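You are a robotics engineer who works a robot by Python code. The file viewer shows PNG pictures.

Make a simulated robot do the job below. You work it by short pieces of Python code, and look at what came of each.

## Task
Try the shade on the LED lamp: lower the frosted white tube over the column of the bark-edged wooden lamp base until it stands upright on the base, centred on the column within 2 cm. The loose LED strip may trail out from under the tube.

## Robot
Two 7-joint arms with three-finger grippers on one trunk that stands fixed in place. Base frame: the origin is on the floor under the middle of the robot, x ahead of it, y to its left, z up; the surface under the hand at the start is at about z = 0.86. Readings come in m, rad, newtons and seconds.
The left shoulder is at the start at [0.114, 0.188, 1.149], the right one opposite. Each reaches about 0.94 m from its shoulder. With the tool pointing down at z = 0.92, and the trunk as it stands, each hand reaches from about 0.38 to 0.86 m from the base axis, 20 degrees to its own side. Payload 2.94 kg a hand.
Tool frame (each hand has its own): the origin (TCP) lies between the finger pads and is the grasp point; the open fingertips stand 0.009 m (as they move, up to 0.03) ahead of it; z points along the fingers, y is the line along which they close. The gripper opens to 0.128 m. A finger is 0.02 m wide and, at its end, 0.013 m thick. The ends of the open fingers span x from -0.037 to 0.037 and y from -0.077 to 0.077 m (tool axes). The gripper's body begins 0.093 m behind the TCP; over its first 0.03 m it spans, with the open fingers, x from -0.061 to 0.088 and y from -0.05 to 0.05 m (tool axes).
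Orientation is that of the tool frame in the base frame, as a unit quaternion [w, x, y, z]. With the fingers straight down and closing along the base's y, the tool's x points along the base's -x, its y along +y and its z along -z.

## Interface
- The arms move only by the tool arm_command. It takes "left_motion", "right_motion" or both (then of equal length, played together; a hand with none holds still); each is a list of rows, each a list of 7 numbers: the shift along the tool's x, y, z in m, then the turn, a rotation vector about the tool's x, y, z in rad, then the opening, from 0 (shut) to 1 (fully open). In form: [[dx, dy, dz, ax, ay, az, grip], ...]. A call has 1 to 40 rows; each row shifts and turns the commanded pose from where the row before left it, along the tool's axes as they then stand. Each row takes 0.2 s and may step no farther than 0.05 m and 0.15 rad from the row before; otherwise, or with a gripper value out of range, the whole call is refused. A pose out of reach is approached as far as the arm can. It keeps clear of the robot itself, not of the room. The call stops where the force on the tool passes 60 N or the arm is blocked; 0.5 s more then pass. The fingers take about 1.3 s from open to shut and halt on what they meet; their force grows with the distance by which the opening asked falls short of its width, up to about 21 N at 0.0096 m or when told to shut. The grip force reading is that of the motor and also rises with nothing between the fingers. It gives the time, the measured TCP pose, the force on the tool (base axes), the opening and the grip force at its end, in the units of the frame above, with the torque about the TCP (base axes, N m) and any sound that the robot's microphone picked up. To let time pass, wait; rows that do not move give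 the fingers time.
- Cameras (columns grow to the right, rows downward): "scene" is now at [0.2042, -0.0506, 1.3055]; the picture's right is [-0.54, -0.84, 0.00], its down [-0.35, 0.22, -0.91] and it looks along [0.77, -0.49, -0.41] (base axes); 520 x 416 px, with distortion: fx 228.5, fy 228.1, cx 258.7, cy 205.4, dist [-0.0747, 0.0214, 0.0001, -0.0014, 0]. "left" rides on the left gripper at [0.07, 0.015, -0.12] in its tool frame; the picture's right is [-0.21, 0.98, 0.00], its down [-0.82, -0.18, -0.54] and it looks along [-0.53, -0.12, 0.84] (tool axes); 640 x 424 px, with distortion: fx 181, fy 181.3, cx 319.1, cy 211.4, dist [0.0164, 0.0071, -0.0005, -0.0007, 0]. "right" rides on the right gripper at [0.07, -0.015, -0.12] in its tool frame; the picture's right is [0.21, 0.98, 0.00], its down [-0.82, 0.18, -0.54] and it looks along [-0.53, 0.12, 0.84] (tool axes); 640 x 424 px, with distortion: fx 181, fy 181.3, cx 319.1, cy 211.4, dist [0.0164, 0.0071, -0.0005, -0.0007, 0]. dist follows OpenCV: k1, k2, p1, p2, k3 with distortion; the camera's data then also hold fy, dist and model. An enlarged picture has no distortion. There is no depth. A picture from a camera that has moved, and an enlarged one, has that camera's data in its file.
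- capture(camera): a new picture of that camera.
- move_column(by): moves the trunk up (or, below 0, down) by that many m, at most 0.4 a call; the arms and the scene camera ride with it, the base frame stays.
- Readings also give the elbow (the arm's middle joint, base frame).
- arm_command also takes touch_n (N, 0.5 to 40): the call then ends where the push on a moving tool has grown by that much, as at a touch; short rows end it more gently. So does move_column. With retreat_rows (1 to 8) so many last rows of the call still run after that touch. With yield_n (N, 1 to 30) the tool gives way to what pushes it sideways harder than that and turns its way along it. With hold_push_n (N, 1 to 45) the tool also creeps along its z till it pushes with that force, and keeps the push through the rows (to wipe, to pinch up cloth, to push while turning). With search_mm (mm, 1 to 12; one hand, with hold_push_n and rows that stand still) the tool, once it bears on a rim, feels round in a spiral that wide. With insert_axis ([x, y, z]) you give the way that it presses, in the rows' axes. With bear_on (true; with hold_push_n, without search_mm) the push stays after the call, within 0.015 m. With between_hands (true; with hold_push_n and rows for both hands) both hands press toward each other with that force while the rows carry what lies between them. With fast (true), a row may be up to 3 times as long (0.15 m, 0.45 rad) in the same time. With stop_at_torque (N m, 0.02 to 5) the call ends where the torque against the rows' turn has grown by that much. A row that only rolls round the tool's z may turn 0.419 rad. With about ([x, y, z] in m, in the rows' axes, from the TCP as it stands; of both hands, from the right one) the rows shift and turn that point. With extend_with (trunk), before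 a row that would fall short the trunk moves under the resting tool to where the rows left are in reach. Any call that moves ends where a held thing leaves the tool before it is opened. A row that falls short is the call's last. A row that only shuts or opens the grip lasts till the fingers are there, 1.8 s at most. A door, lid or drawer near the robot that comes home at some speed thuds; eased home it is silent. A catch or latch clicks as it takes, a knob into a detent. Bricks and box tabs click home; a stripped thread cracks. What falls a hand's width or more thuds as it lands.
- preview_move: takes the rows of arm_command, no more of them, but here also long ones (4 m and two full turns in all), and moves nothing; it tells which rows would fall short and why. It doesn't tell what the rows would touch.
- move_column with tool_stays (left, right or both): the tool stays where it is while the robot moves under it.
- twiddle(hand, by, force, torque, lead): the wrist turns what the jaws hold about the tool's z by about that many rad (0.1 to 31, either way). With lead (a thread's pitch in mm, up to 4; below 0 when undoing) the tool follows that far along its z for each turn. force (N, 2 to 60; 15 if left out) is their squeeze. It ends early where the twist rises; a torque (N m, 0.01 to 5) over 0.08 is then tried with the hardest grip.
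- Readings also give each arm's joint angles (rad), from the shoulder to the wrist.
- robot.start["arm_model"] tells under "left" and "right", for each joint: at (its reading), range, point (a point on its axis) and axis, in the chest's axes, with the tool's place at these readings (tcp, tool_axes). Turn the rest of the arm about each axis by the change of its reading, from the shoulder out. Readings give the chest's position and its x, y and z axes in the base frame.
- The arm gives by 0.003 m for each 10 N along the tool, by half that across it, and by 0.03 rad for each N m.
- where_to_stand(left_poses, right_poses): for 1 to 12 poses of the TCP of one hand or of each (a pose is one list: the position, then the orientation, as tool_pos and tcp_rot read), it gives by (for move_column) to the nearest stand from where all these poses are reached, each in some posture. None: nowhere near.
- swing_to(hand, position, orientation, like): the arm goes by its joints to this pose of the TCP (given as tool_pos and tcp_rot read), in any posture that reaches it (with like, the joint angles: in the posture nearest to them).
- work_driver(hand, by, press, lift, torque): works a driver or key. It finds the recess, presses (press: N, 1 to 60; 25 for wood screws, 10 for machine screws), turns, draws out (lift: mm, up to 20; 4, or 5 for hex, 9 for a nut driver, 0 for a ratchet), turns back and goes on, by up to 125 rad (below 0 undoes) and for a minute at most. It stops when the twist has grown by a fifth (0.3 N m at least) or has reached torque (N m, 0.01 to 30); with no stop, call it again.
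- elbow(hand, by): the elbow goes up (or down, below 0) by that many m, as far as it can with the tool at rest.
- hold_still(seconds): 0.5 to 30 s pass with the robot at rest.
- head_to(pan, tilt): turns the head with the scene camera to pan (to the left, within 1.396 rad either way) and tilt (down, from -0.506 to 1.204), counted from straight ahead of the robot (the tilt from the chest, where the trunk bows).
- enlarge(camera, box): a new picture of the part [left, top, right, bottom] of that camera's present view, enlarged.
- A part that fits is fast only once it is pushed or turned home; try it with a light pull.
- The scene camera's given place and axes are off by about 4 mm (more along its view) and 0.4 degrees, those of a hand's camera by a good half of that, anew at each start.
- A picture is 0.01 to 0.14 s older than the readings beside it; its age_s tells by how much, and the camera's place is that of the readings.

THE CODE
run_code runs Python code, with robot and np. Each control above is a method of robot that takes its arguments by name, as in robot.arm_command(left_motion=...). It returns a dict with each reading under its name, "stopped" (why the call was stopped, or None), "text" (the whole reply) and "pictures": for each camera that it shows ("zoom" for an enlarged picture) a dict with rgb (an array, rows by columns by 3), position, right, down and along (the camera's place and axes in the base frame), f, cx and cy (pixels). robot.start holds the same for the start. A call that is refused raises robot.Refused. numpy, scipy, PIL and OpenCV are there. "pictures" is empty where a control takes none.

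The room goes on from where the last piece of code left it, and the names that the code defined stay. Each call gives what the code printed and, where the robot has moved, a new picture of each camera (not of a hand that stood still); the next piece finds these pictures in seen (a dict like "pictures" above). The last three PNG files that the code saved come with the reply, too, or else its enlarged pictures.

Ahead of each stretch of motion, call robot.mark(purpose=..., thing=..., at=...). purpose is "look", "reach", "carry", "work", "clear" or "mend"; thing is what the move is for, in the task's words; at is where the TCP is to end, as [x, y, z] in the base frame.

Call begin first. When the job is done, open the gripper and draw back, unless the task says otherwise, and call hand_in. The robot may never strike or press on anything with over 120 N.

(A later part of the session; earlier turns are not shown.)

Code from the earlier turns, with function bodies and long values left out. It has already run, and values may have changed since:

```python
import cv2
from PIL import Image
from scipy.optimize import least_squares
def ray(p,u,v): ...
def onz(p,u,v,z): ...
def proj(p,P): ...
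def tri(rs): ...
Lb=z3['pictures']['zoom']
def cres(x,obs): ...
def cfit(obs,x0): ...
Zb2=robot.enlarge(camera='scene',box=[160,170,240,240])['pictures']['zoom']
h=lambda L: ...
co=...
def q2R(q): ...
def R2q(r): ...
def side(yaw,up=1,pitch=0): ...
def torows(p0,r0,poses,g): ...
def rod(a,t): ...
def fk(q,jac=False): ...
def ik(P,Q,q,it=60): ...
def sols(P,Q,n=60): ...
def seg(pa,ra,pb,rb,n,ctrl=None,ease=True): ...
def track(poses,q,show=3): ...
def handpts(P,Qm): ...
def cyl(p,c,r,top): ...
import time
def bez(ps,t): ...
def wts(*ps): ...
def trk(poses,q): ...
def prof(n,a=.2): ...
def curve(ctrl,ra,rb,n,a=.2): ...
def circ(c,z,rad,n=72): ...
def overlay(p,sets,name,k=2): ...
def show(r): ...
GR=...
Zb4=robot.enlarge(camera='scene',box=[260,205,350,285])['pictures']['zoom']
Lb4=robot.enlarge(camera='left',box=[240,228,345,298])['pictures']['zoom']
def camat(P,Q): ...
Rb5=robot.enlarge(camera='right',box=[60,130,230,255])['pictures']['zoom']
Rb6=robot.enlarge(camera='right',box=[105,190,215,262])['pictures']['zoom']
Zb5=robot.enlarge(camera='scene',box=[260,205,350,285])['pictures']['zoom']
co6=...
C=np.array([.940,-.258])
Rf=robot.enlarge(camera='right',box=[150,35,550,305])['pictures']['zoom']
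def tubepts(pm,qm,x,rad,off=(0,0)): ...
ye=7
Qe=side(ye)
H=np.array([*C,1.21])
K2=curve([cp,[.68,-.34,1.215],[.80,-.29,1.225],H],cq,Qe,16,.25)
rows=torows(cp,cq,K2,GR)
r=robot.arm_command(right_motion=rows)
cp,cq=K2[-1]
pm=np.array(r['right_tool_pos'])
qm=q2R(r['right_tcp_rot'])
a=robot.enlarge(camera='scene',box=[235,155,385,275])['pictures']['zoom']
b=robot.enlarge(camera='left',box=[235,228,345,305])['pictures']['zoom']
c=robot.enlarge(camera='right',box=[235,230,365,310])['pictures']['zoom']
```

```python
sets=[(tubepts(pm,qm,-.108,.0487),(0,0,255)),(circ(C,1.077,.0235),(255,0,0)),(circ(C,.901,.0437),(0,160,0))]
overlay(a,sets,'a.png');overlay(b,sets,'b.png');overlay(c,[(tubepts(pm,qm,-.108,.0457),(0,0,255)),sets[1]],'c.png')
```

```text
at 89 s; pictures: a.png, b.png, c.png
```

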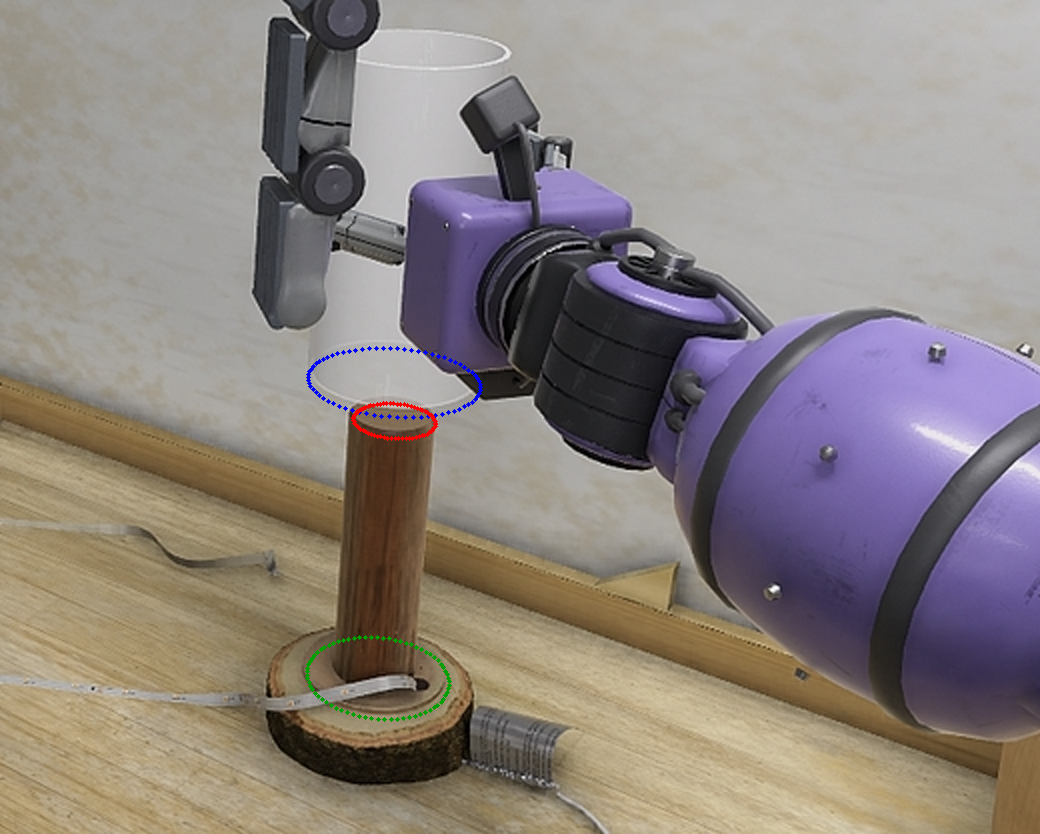

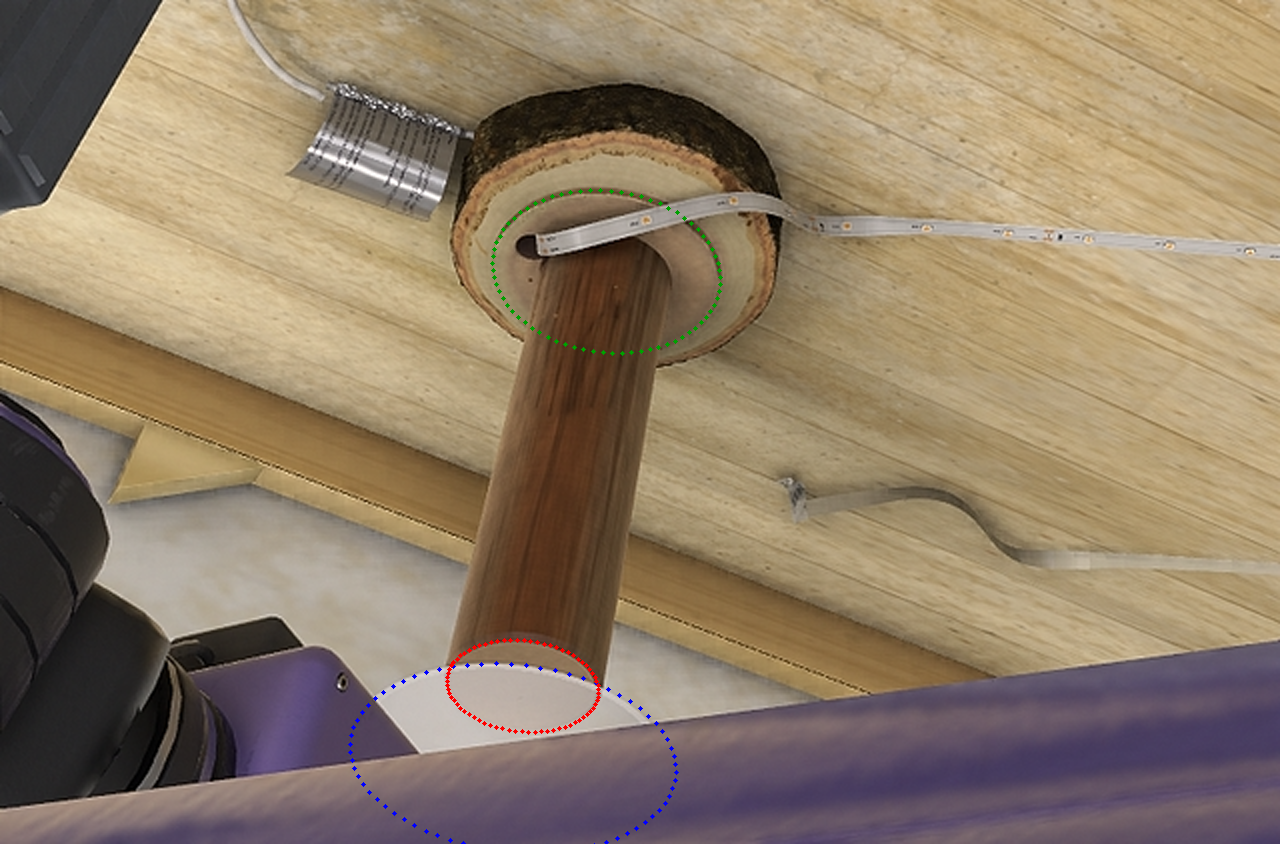

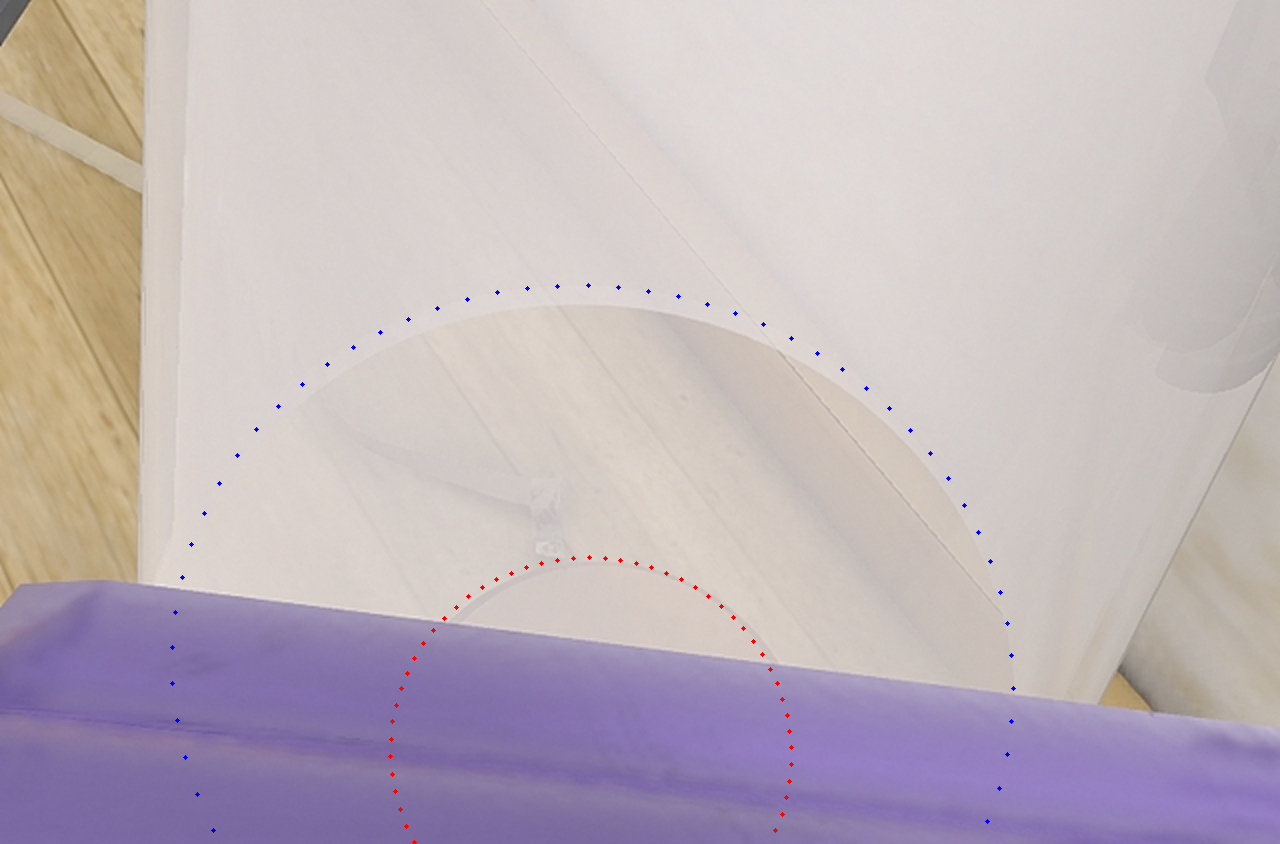

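```python
D=curve([cp,np.array([C[0],C[1]-.0005,1.027])],Qe,Qe,14,.25)
rows=torows(cp,cq,D,GR);print(robot.preview_move(right_motion=rows)['text'])
r=robot.arm_command(right_motion=rows);show(r);cp,cq=D[-1]
def look(r):
    global pm,qm,a,b,c
    pm=np.array(r['right_tool_pos']);qm=q2R(r['right_tcp_rot']);print(qm.apply([1,0,0]))
    a=robot.enlarge(camera='scene',box=[250,205,335,275])['pictures']['zoom']
    b=robot.enlarge(camera='left',box=[235,228,345,305])['pictures']['zoom']
    c=robot.enlarge(camera='right',box=[150,35,550,305])['pictures']['zoom']
look(r)
sets=[(tubepts(pm,qm,-.108,.0487)[::3],(0,0,255)),(circ(C,1.077,.0235,24),(255,0,0)),(circ(C,.901,.0437,24),(0,160,0))]
overlay(a,sets,'a.png');overlay(b,sets,'b.png');overlay(c,sets,'c.png')
```

```text
every row is in reach
None {'right_tool_pos': [0.9401, -0.2579, 1.0264], 'right_tcp_rot': [-0.042, 0.707, 0.039, 0.705], 'right_ft_force': [-0.3, -0.1, -1.3], 'right_moment': [0.0, -0.01, 0.04], 'right_width': 0.0953, 'right_finger_force': 12.9, 'right_joint angles': [1.204, 0.422, 0.003, 0.614, -0.726, 0.159, -2.058], 'right_elbow': [0.3711, -0.2649, 1.081], "right joints allow a turn about the tool's z of": [6.283, -1.222], 'chest position': [0.0299, 0.0001, 1.2806]}
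[ 0.0031 -0.0041  1.    ]
at 96 s; pictures: scene, right, a.png, b.png, c.png
```

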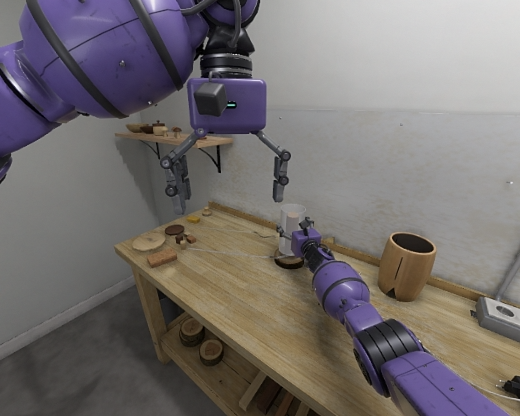

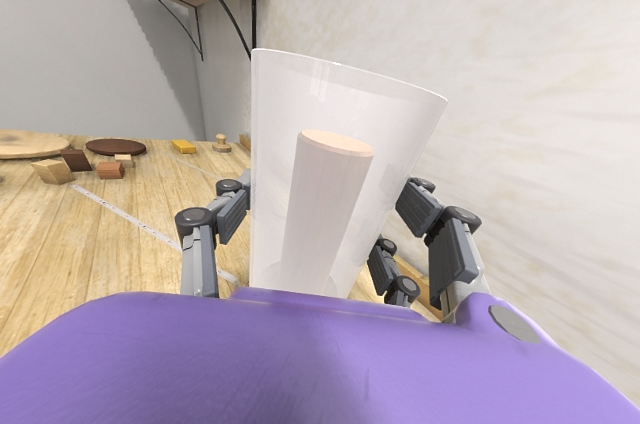

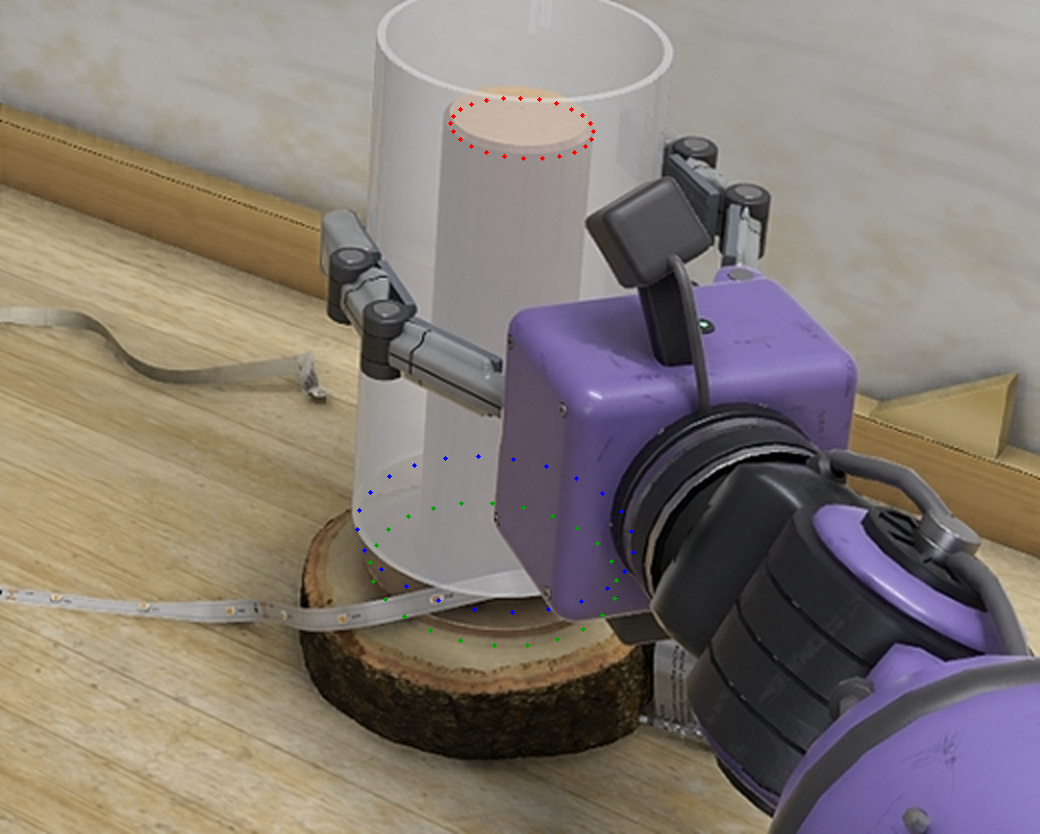

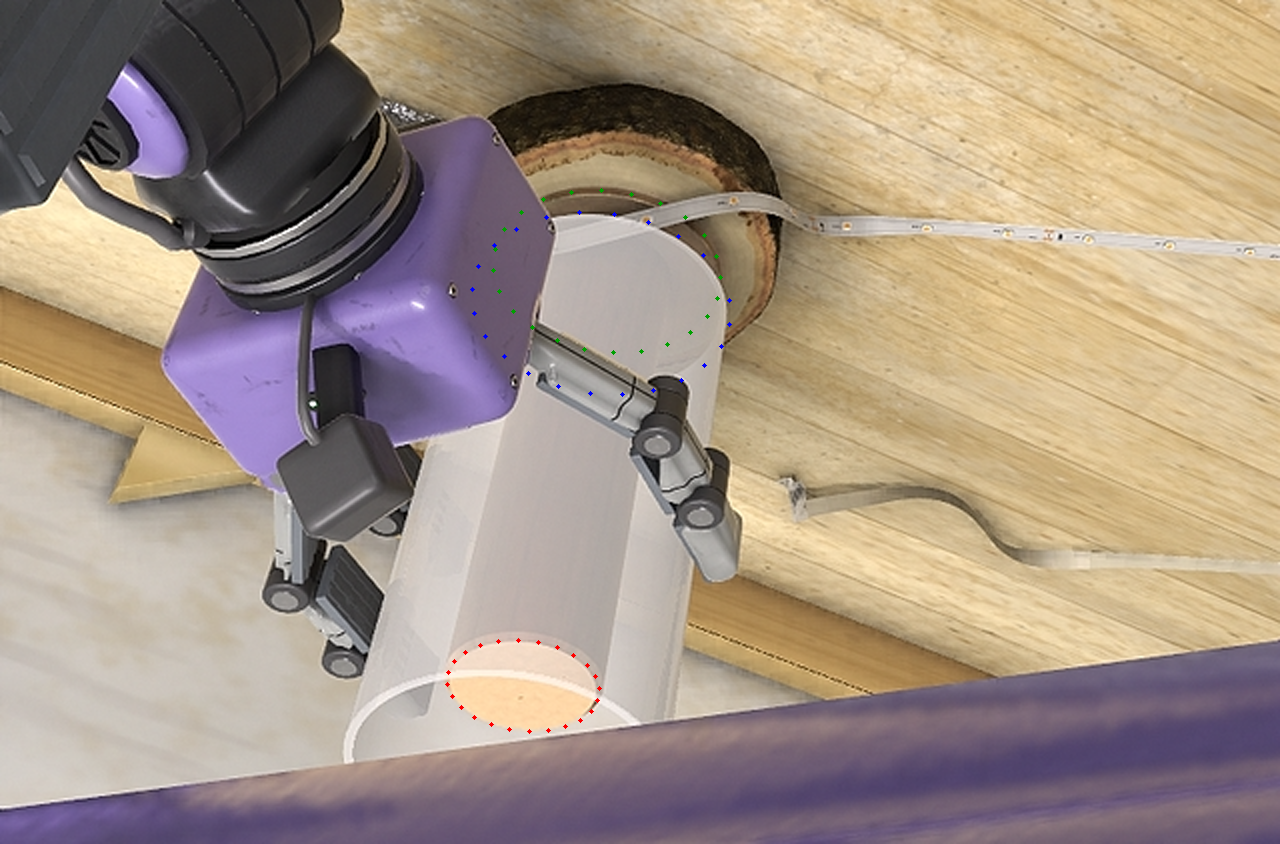

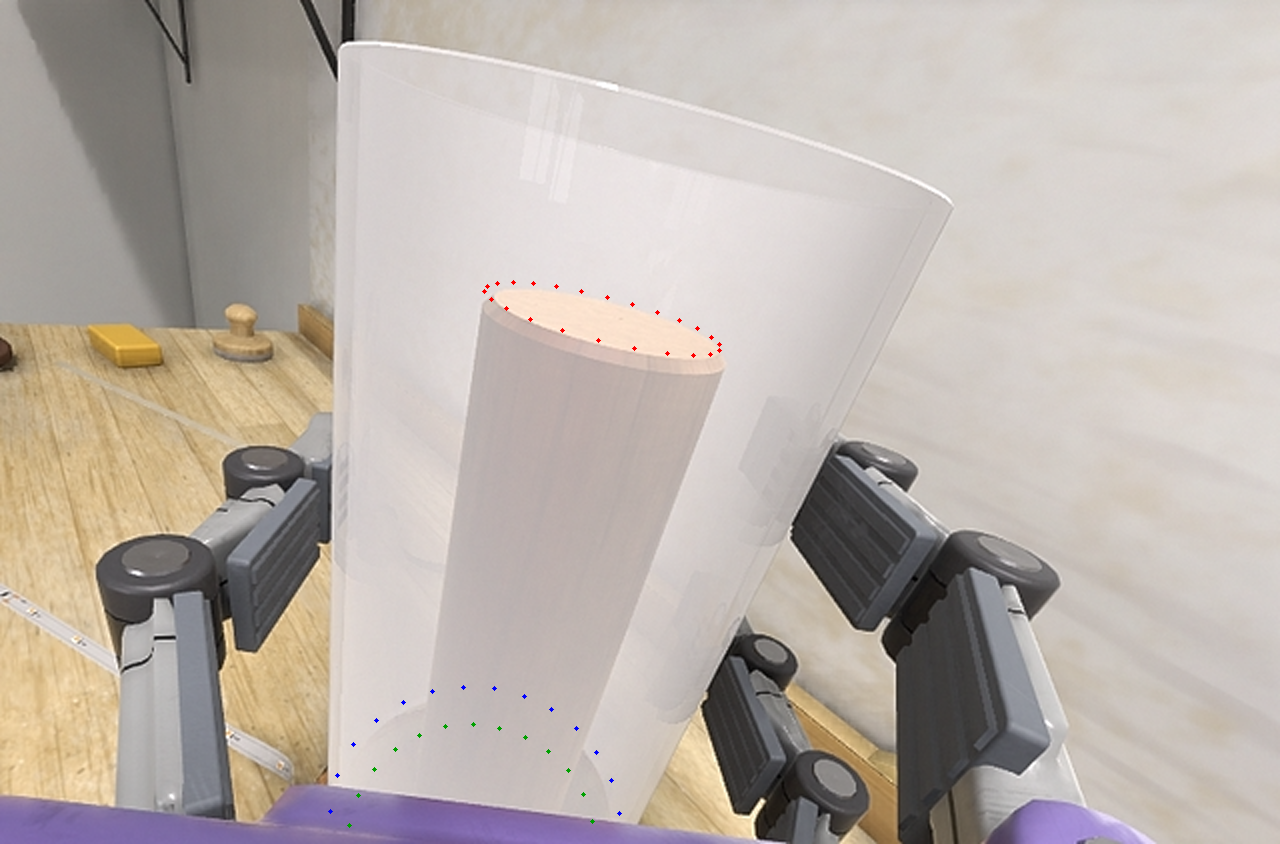

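```python
rows=[[-.003,0,0,0,0,0,GR]]*3+[[-.002,0,0,0,0,0,GR]]*2+[[-.001,0,0,0,0,0,GR]]*14
print(robot.preview_move(right_motion=rows)['text'])
r=robot.arm_command(right_motion=rows,touch_n=4);print(r['text'])
look(r)
overlay(a,[],'a.png');overlay(b,[],'b.png')
```

```text
every row is in reach
clock: 102.6
left_tool_pos: [0.4874, -0.0186, 1.336]
left_tcp_rot: [-0.001, 0.001, 1.0, 0.0]
left_ft_force: [-0.2, -0.1, -1.0]
left_moment: [-0.02, 0.02, 0.0]
left_width: 0.1282
left_finger_force: 0.1
left_joint angles: [2.142, 0.785, -0.946, 1.576, -1.22, 2.011, -1.738]
left_elbow: [0.4075, 0.2727, 1.4199]
right_tool_pos: [0.9413, -0.2579, 1.0076]
right_tcp_rot: [-0.04, 0.706, 0.041, 0.705]
right_ft_force: [0.0, 0.4, 1.2]
right_moment: [0.01, 0.0, 0.01]
right_width: 0.0953
right_finger_force: 12.5
right_joint angles: [1.234, 0.375, 0.147, 0.504, -0.73, 0.244, -2.21]
right_elbow: [0.3757, -0.2512, 1.0861]
right joints allow a turn about the tool's z of: [6.109, -0.873]
trunk travel left (down, up): [-0.484, 0.064]
chest position: [0.0296, 0.0003, 1.2806]
chest axes: [[0.9405, 0.0, -0.3397], [0.0, 1.0, -0.0001], [0.3397, 0.0001, 0.9405]]
head pan, tilt: [-0.14, 0.4]
stopped in row 15 (right hand): the force on the tool changed by as much as was asked; the commanded pose now lies on the row's line, as far along as the tool got
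[0.0013 0.0015 1.    ]
at 103 s; pictures: scene, right, a.png, b.png
```

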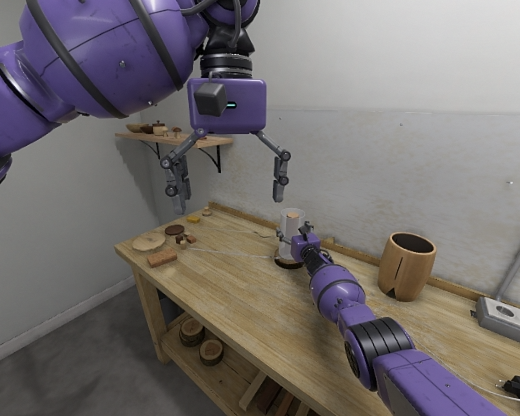

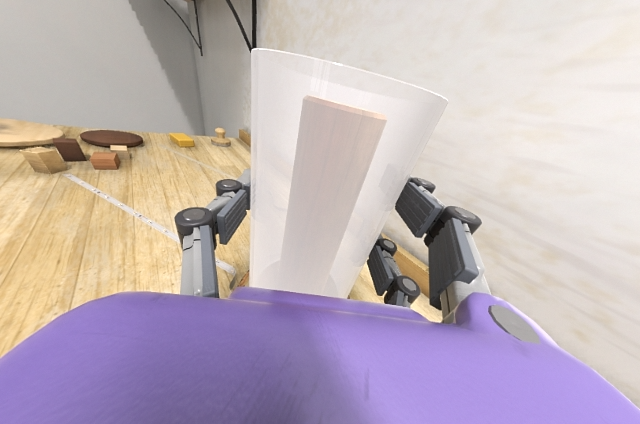

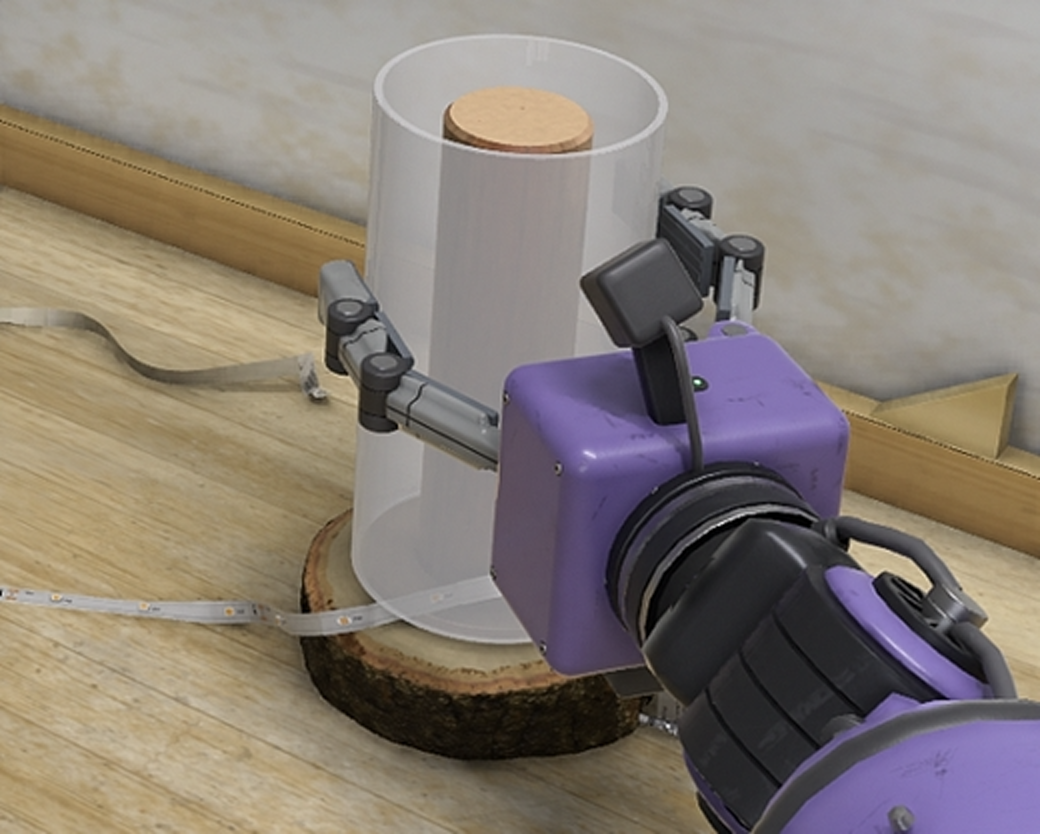

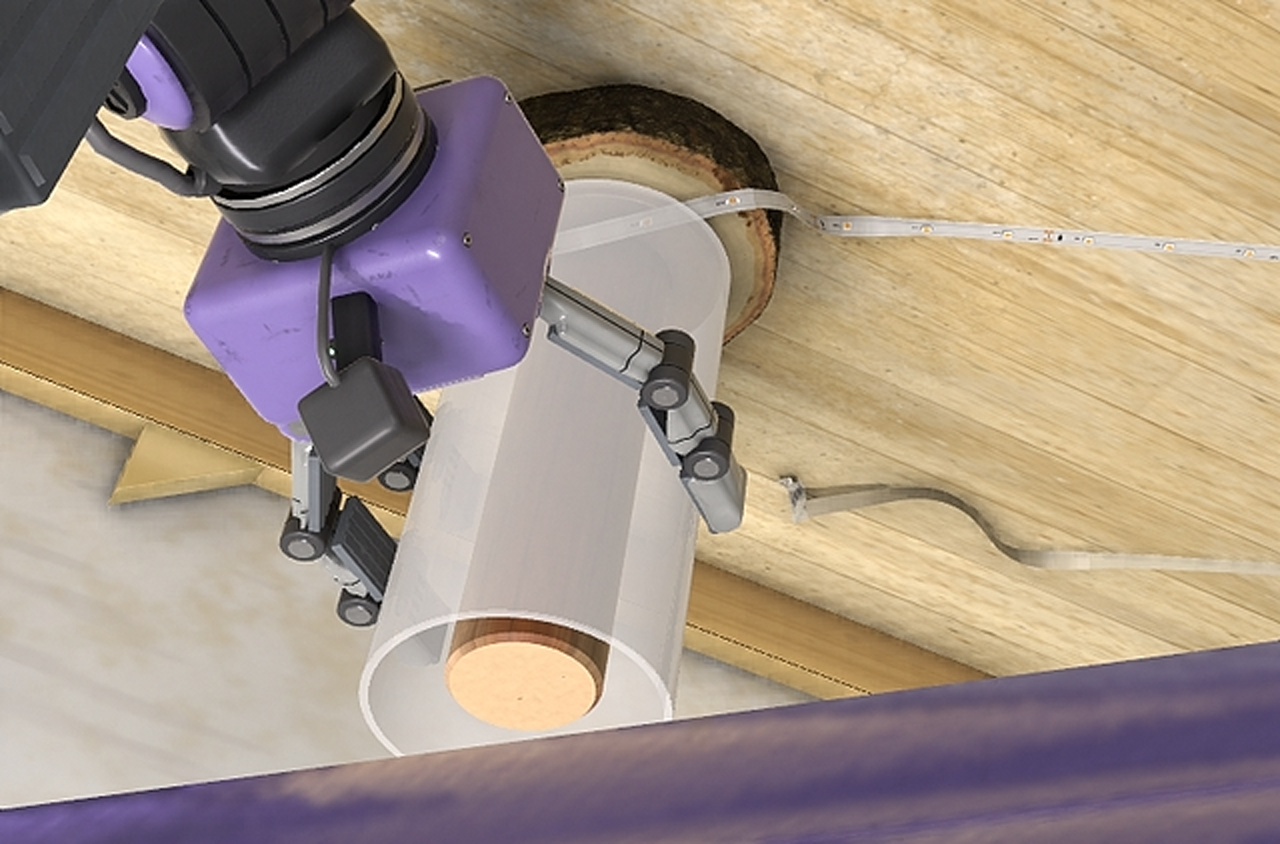

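```python
cp=pm.copy();dz=Qe.apply([0,0,1])
E=cp-.16*dz+np.array([0,-.03,.06])
W=curve([cp,cp-.11*dz,E],Qe,Qe,10,.3)
rows=[[0,0,0,0,0,0,1]]+torows(cp,Qe,W,1)
print([round(cyl(handpts(P,Q.as_matrix()),C,.049,1.087),3) for P,Q in W])
pv=robot.preview_move(right_motion=rows)['text'];print(pv)
if 'every row' in pv:
    robot.mark(purpose='clear',thing='frosted white tube',at=[float(x) for x in E])
    r=robot.arm_command(right_motion=rows);show(r)
    a=robot.enlarge(camera='scene',box=[245,200,340,276])['pictures']['zoom']
    b=robot.enlarge(camera='left',box=[235,228,345,305])['pictures']['zoom']
    c=robot.enlarge(camera='right',box=[170,120,420,290])['pictures']['zoom']
    overlay(a,[],'a.png');overlay(b,[],'b.png');overlay(c,[],'c.png')
```

```text
[np.float64(0.015), np.float64(0.015), np.float64(0.021), np.float64(0.035), np.float64(0.051), np.float64(0.068), np.float64(0.084), np.float64(0.096), np.float64(0.103), np.float64(0.105)]
every row is in reach
None {'right_tool_pos': [0.7813, -0.307, 1.0672], 'right_tcp_rot': [-0.044, 0.705, 0.042, 0.707], 'right_ft_force': [-1.4, -0.1, 0.3], 'right_moment': [-0.04, 0.0, -0.02], 'right_width': 0.1275, 'right_finger_force': 0.0, 'right_joint angles': [0.728, 0.911, -0.358, 1.564, -0.429, -0.307, -1.765], 'right_elbow': [0.2262, -0.4485, 1.0632], "right joints allow a turn about the tool's z of": [6.283, -2.443], 'chest position': [0.0296, 0.0002, 1.2806]}
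at 109 s; pictures: scene, right, a.png, b.png, c.png
```

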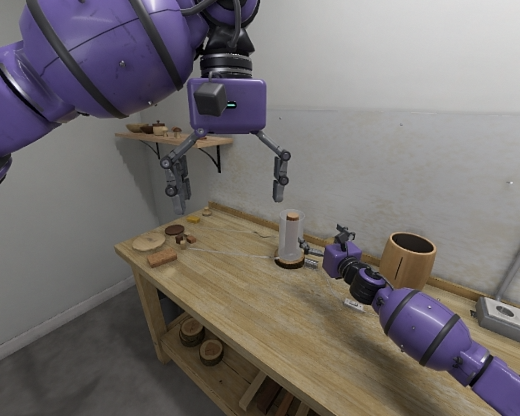

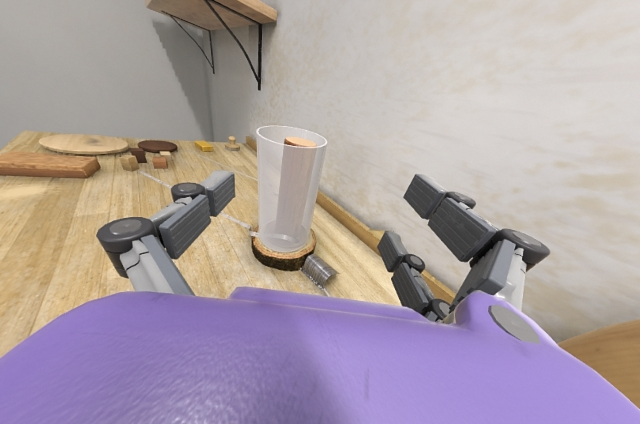

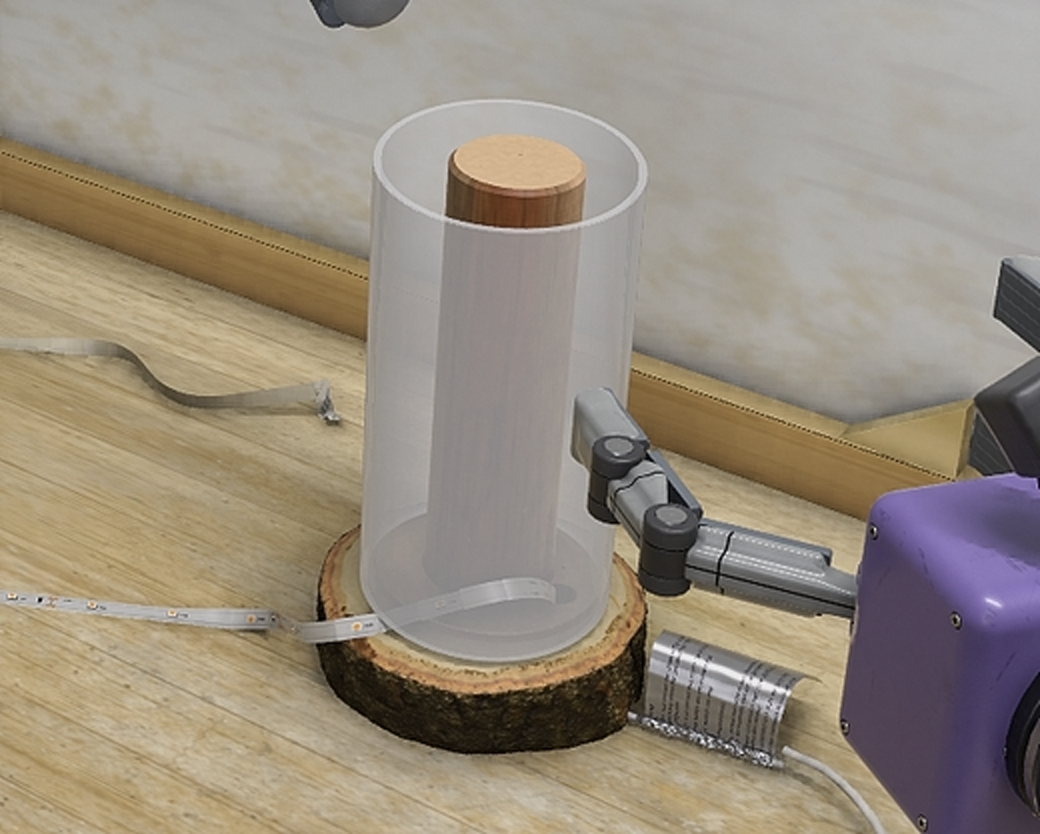

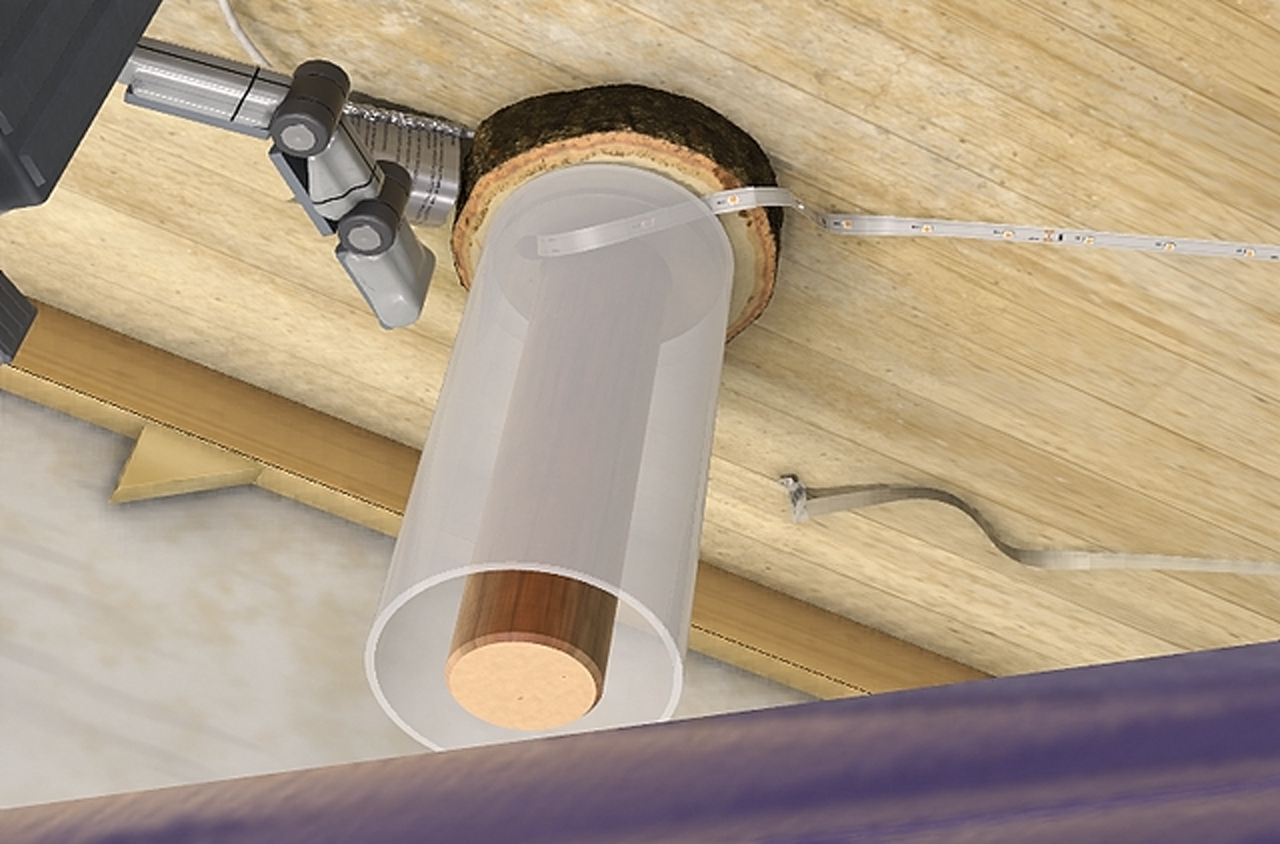

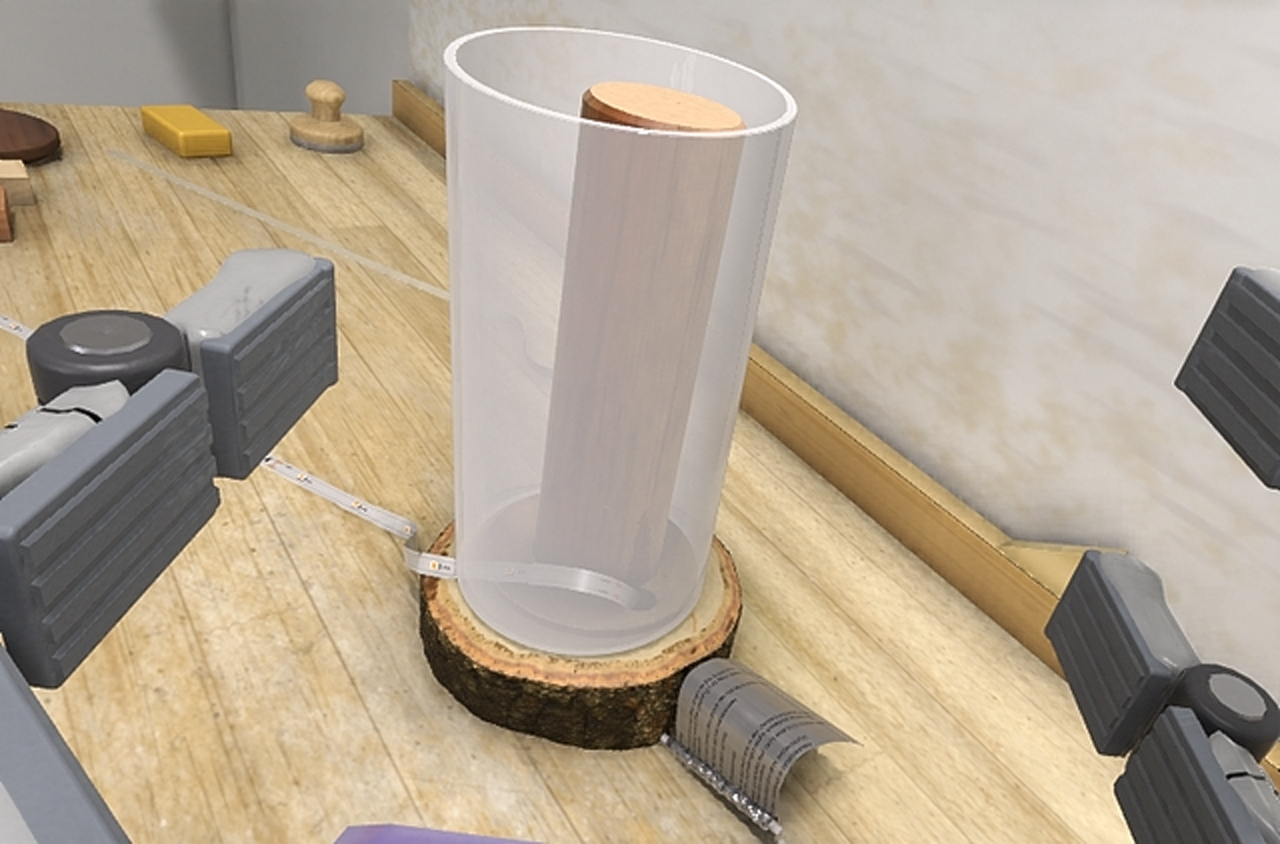

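```python
tp=[(b,h([(365,660),(385,610),(440,573),(510,562),(580,572),(650,612),(683,675),(670,716),(380,705),(420,740)])),(c,h([(444,55),(470,34),(540,26),(640,36),(730,61),(798,107),(770,132),(700,138),(600,128),(500,99)]))]
btm=[(b,h([(487,235),(510,195),(550,171),(605,162),(660,173),(700,195),(728,235),(734,265)])),(c,h([(459,590),(480,622),(530,648),(590,656),(650,644),(690,615),(702,590)]))]
xt,e=cfit(tp,[.93,-.25,1.08,.048]);print('top',xt,e)
xb,e=cfit(btm,[.93,-.25,.9,.048]);print('bot',xb,e)
col,e=tri([ray(b,*h([(522,686)])[0]),ray(c,*h([(666,106)])[0])]);print('col',col,e)
print('off top',xt[:2]-col[:2],'off bot',xb[:2]-col[:2],'tilt',np.degrees(np.arctan(np.linalg.norm(xt[:2]-xb[:2])/(xt[2]-xb[2]))))
time.sleep(2)
c2=robot.enlarge(camera='right',box=[170,120,420,290])['pictures']['zoom']
c3=robot.enlarge(camera='right',box=[235,210,335,276])['pictures']['zoom']
overlay(c2,[(circ(xt[:2],xt[2],xt[3],24),(255,0,0)),(circ(xb[:2],xb[2],xb[3],24),(0,0,255))],'a.png');overlay(c3,[],'b.png')
```

```text
top [ 0.9202 -0.2506  1.0859  0.052 ] 0.005460754888126345
bot [ 0.9346 -0.2553  0.8967  0.0479] 0.0005060073209101902
col [ 0.9412 -0.2589  1.0754] [np.float64(0.00029403410862342914), np.float64(0.00029403410862344936)]
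off top [-0.021   0.0084] off bot [-0.0067  0.0036] tilt 4.572217937632459
at 112 s; pictures: a.png, b.png
```

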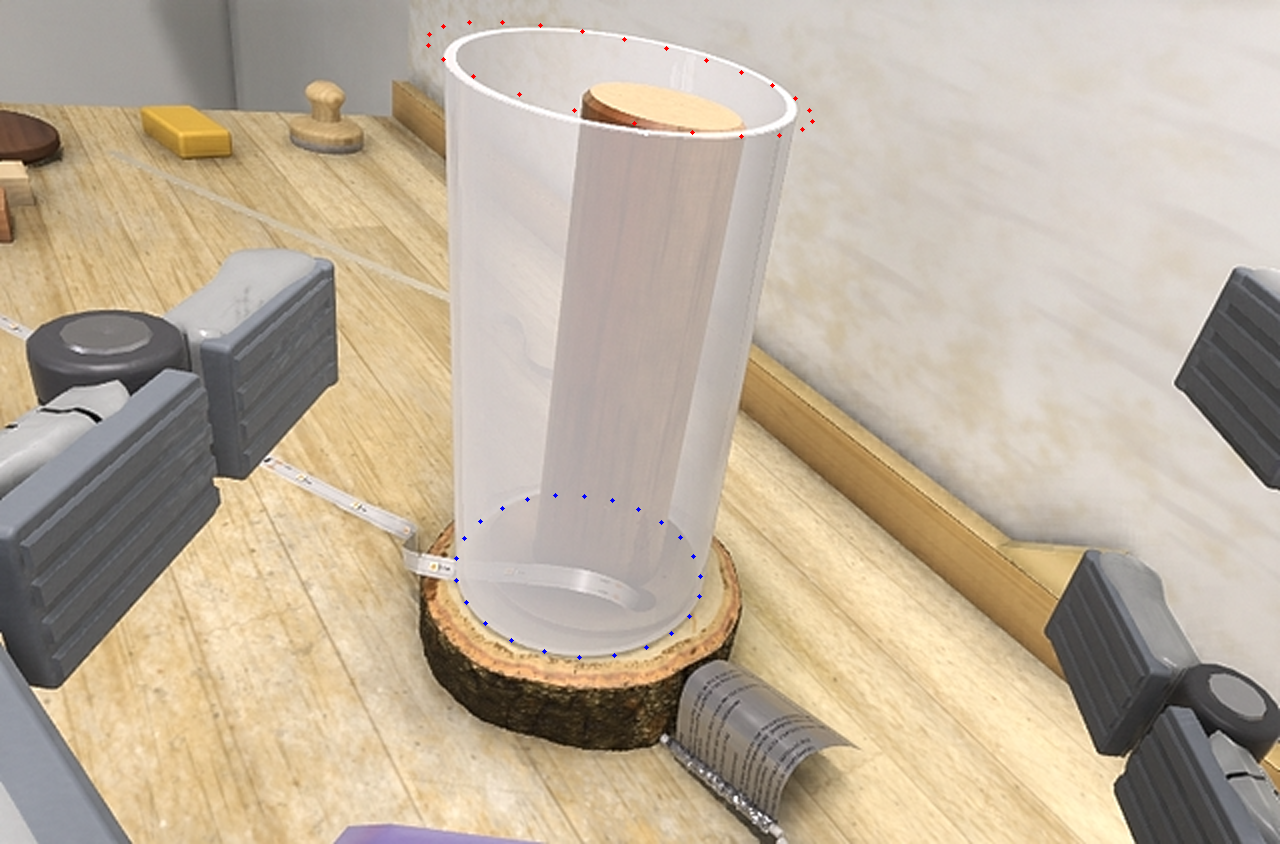

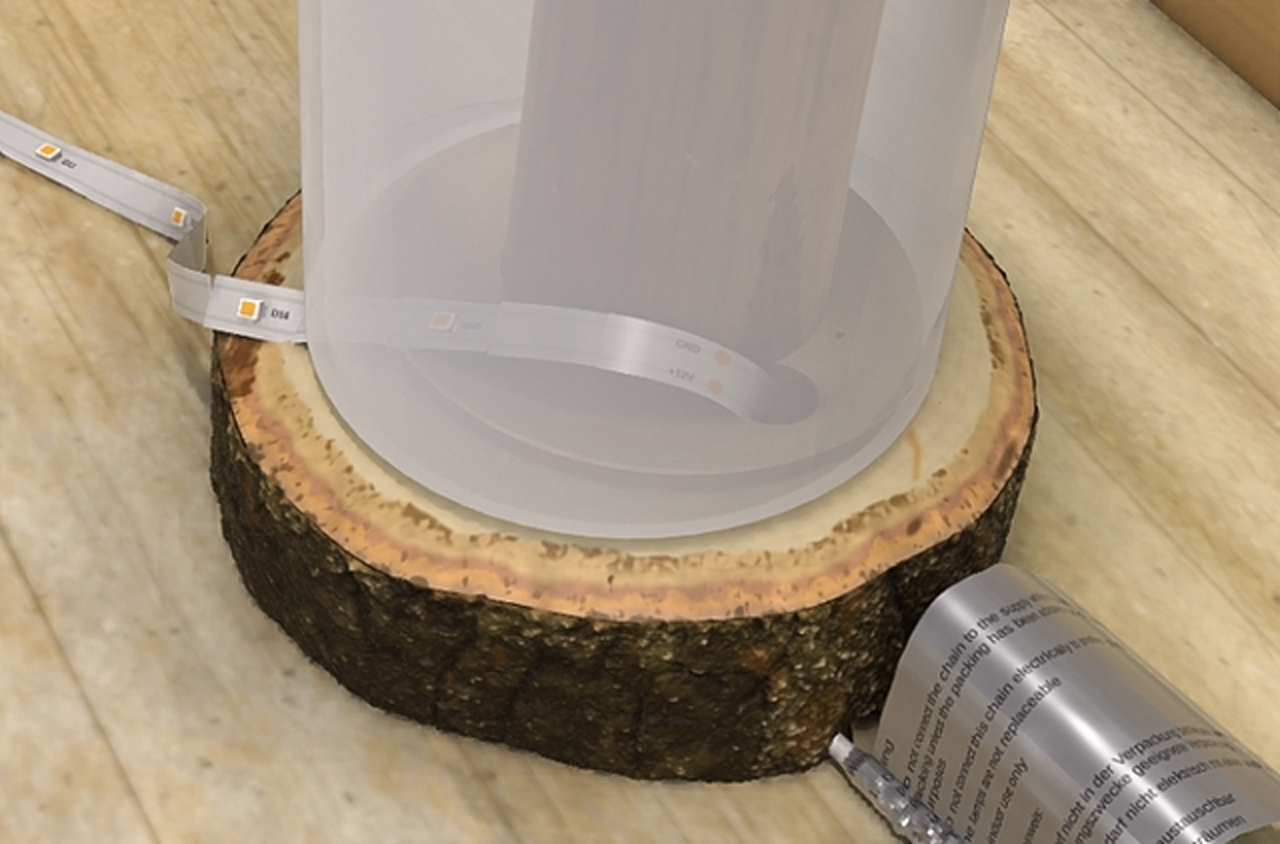

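```python
def enh(p,name,box=None,k=2,lo_=135,hi_=205):
    im=p['rgb'].astype(float)
    im=np.clip((im-lo_)/(hi_-lo_),0,1)*255
    im=cv2.resize(im.astype(np.uint8),None,fx=k,fy=k,interpolation=cv2.INTER_CUBIC)
    Image.fromarray(im).save(name)
b3=robot.enlarge(camera='left',box=[255,230,325,276])['pictures']['zoom']
c4=robot.enlarge(camera='right',box=[242,108,342,174])['pictures']['zoom']
enh(c3,'a.png');enh(b3,'b.png');overlay(c4,[],'c.png')
import os;print([f for f in sorted(os.listdir('.'))][-30:])
```

```text
['.link', '.mark', '.new', '.shown', 'a.png', 'b.png', 'c.png', 'now.json', 'pics', 'printed.txt']
at 116 s; pictures: a.png, b.png, c.png
```

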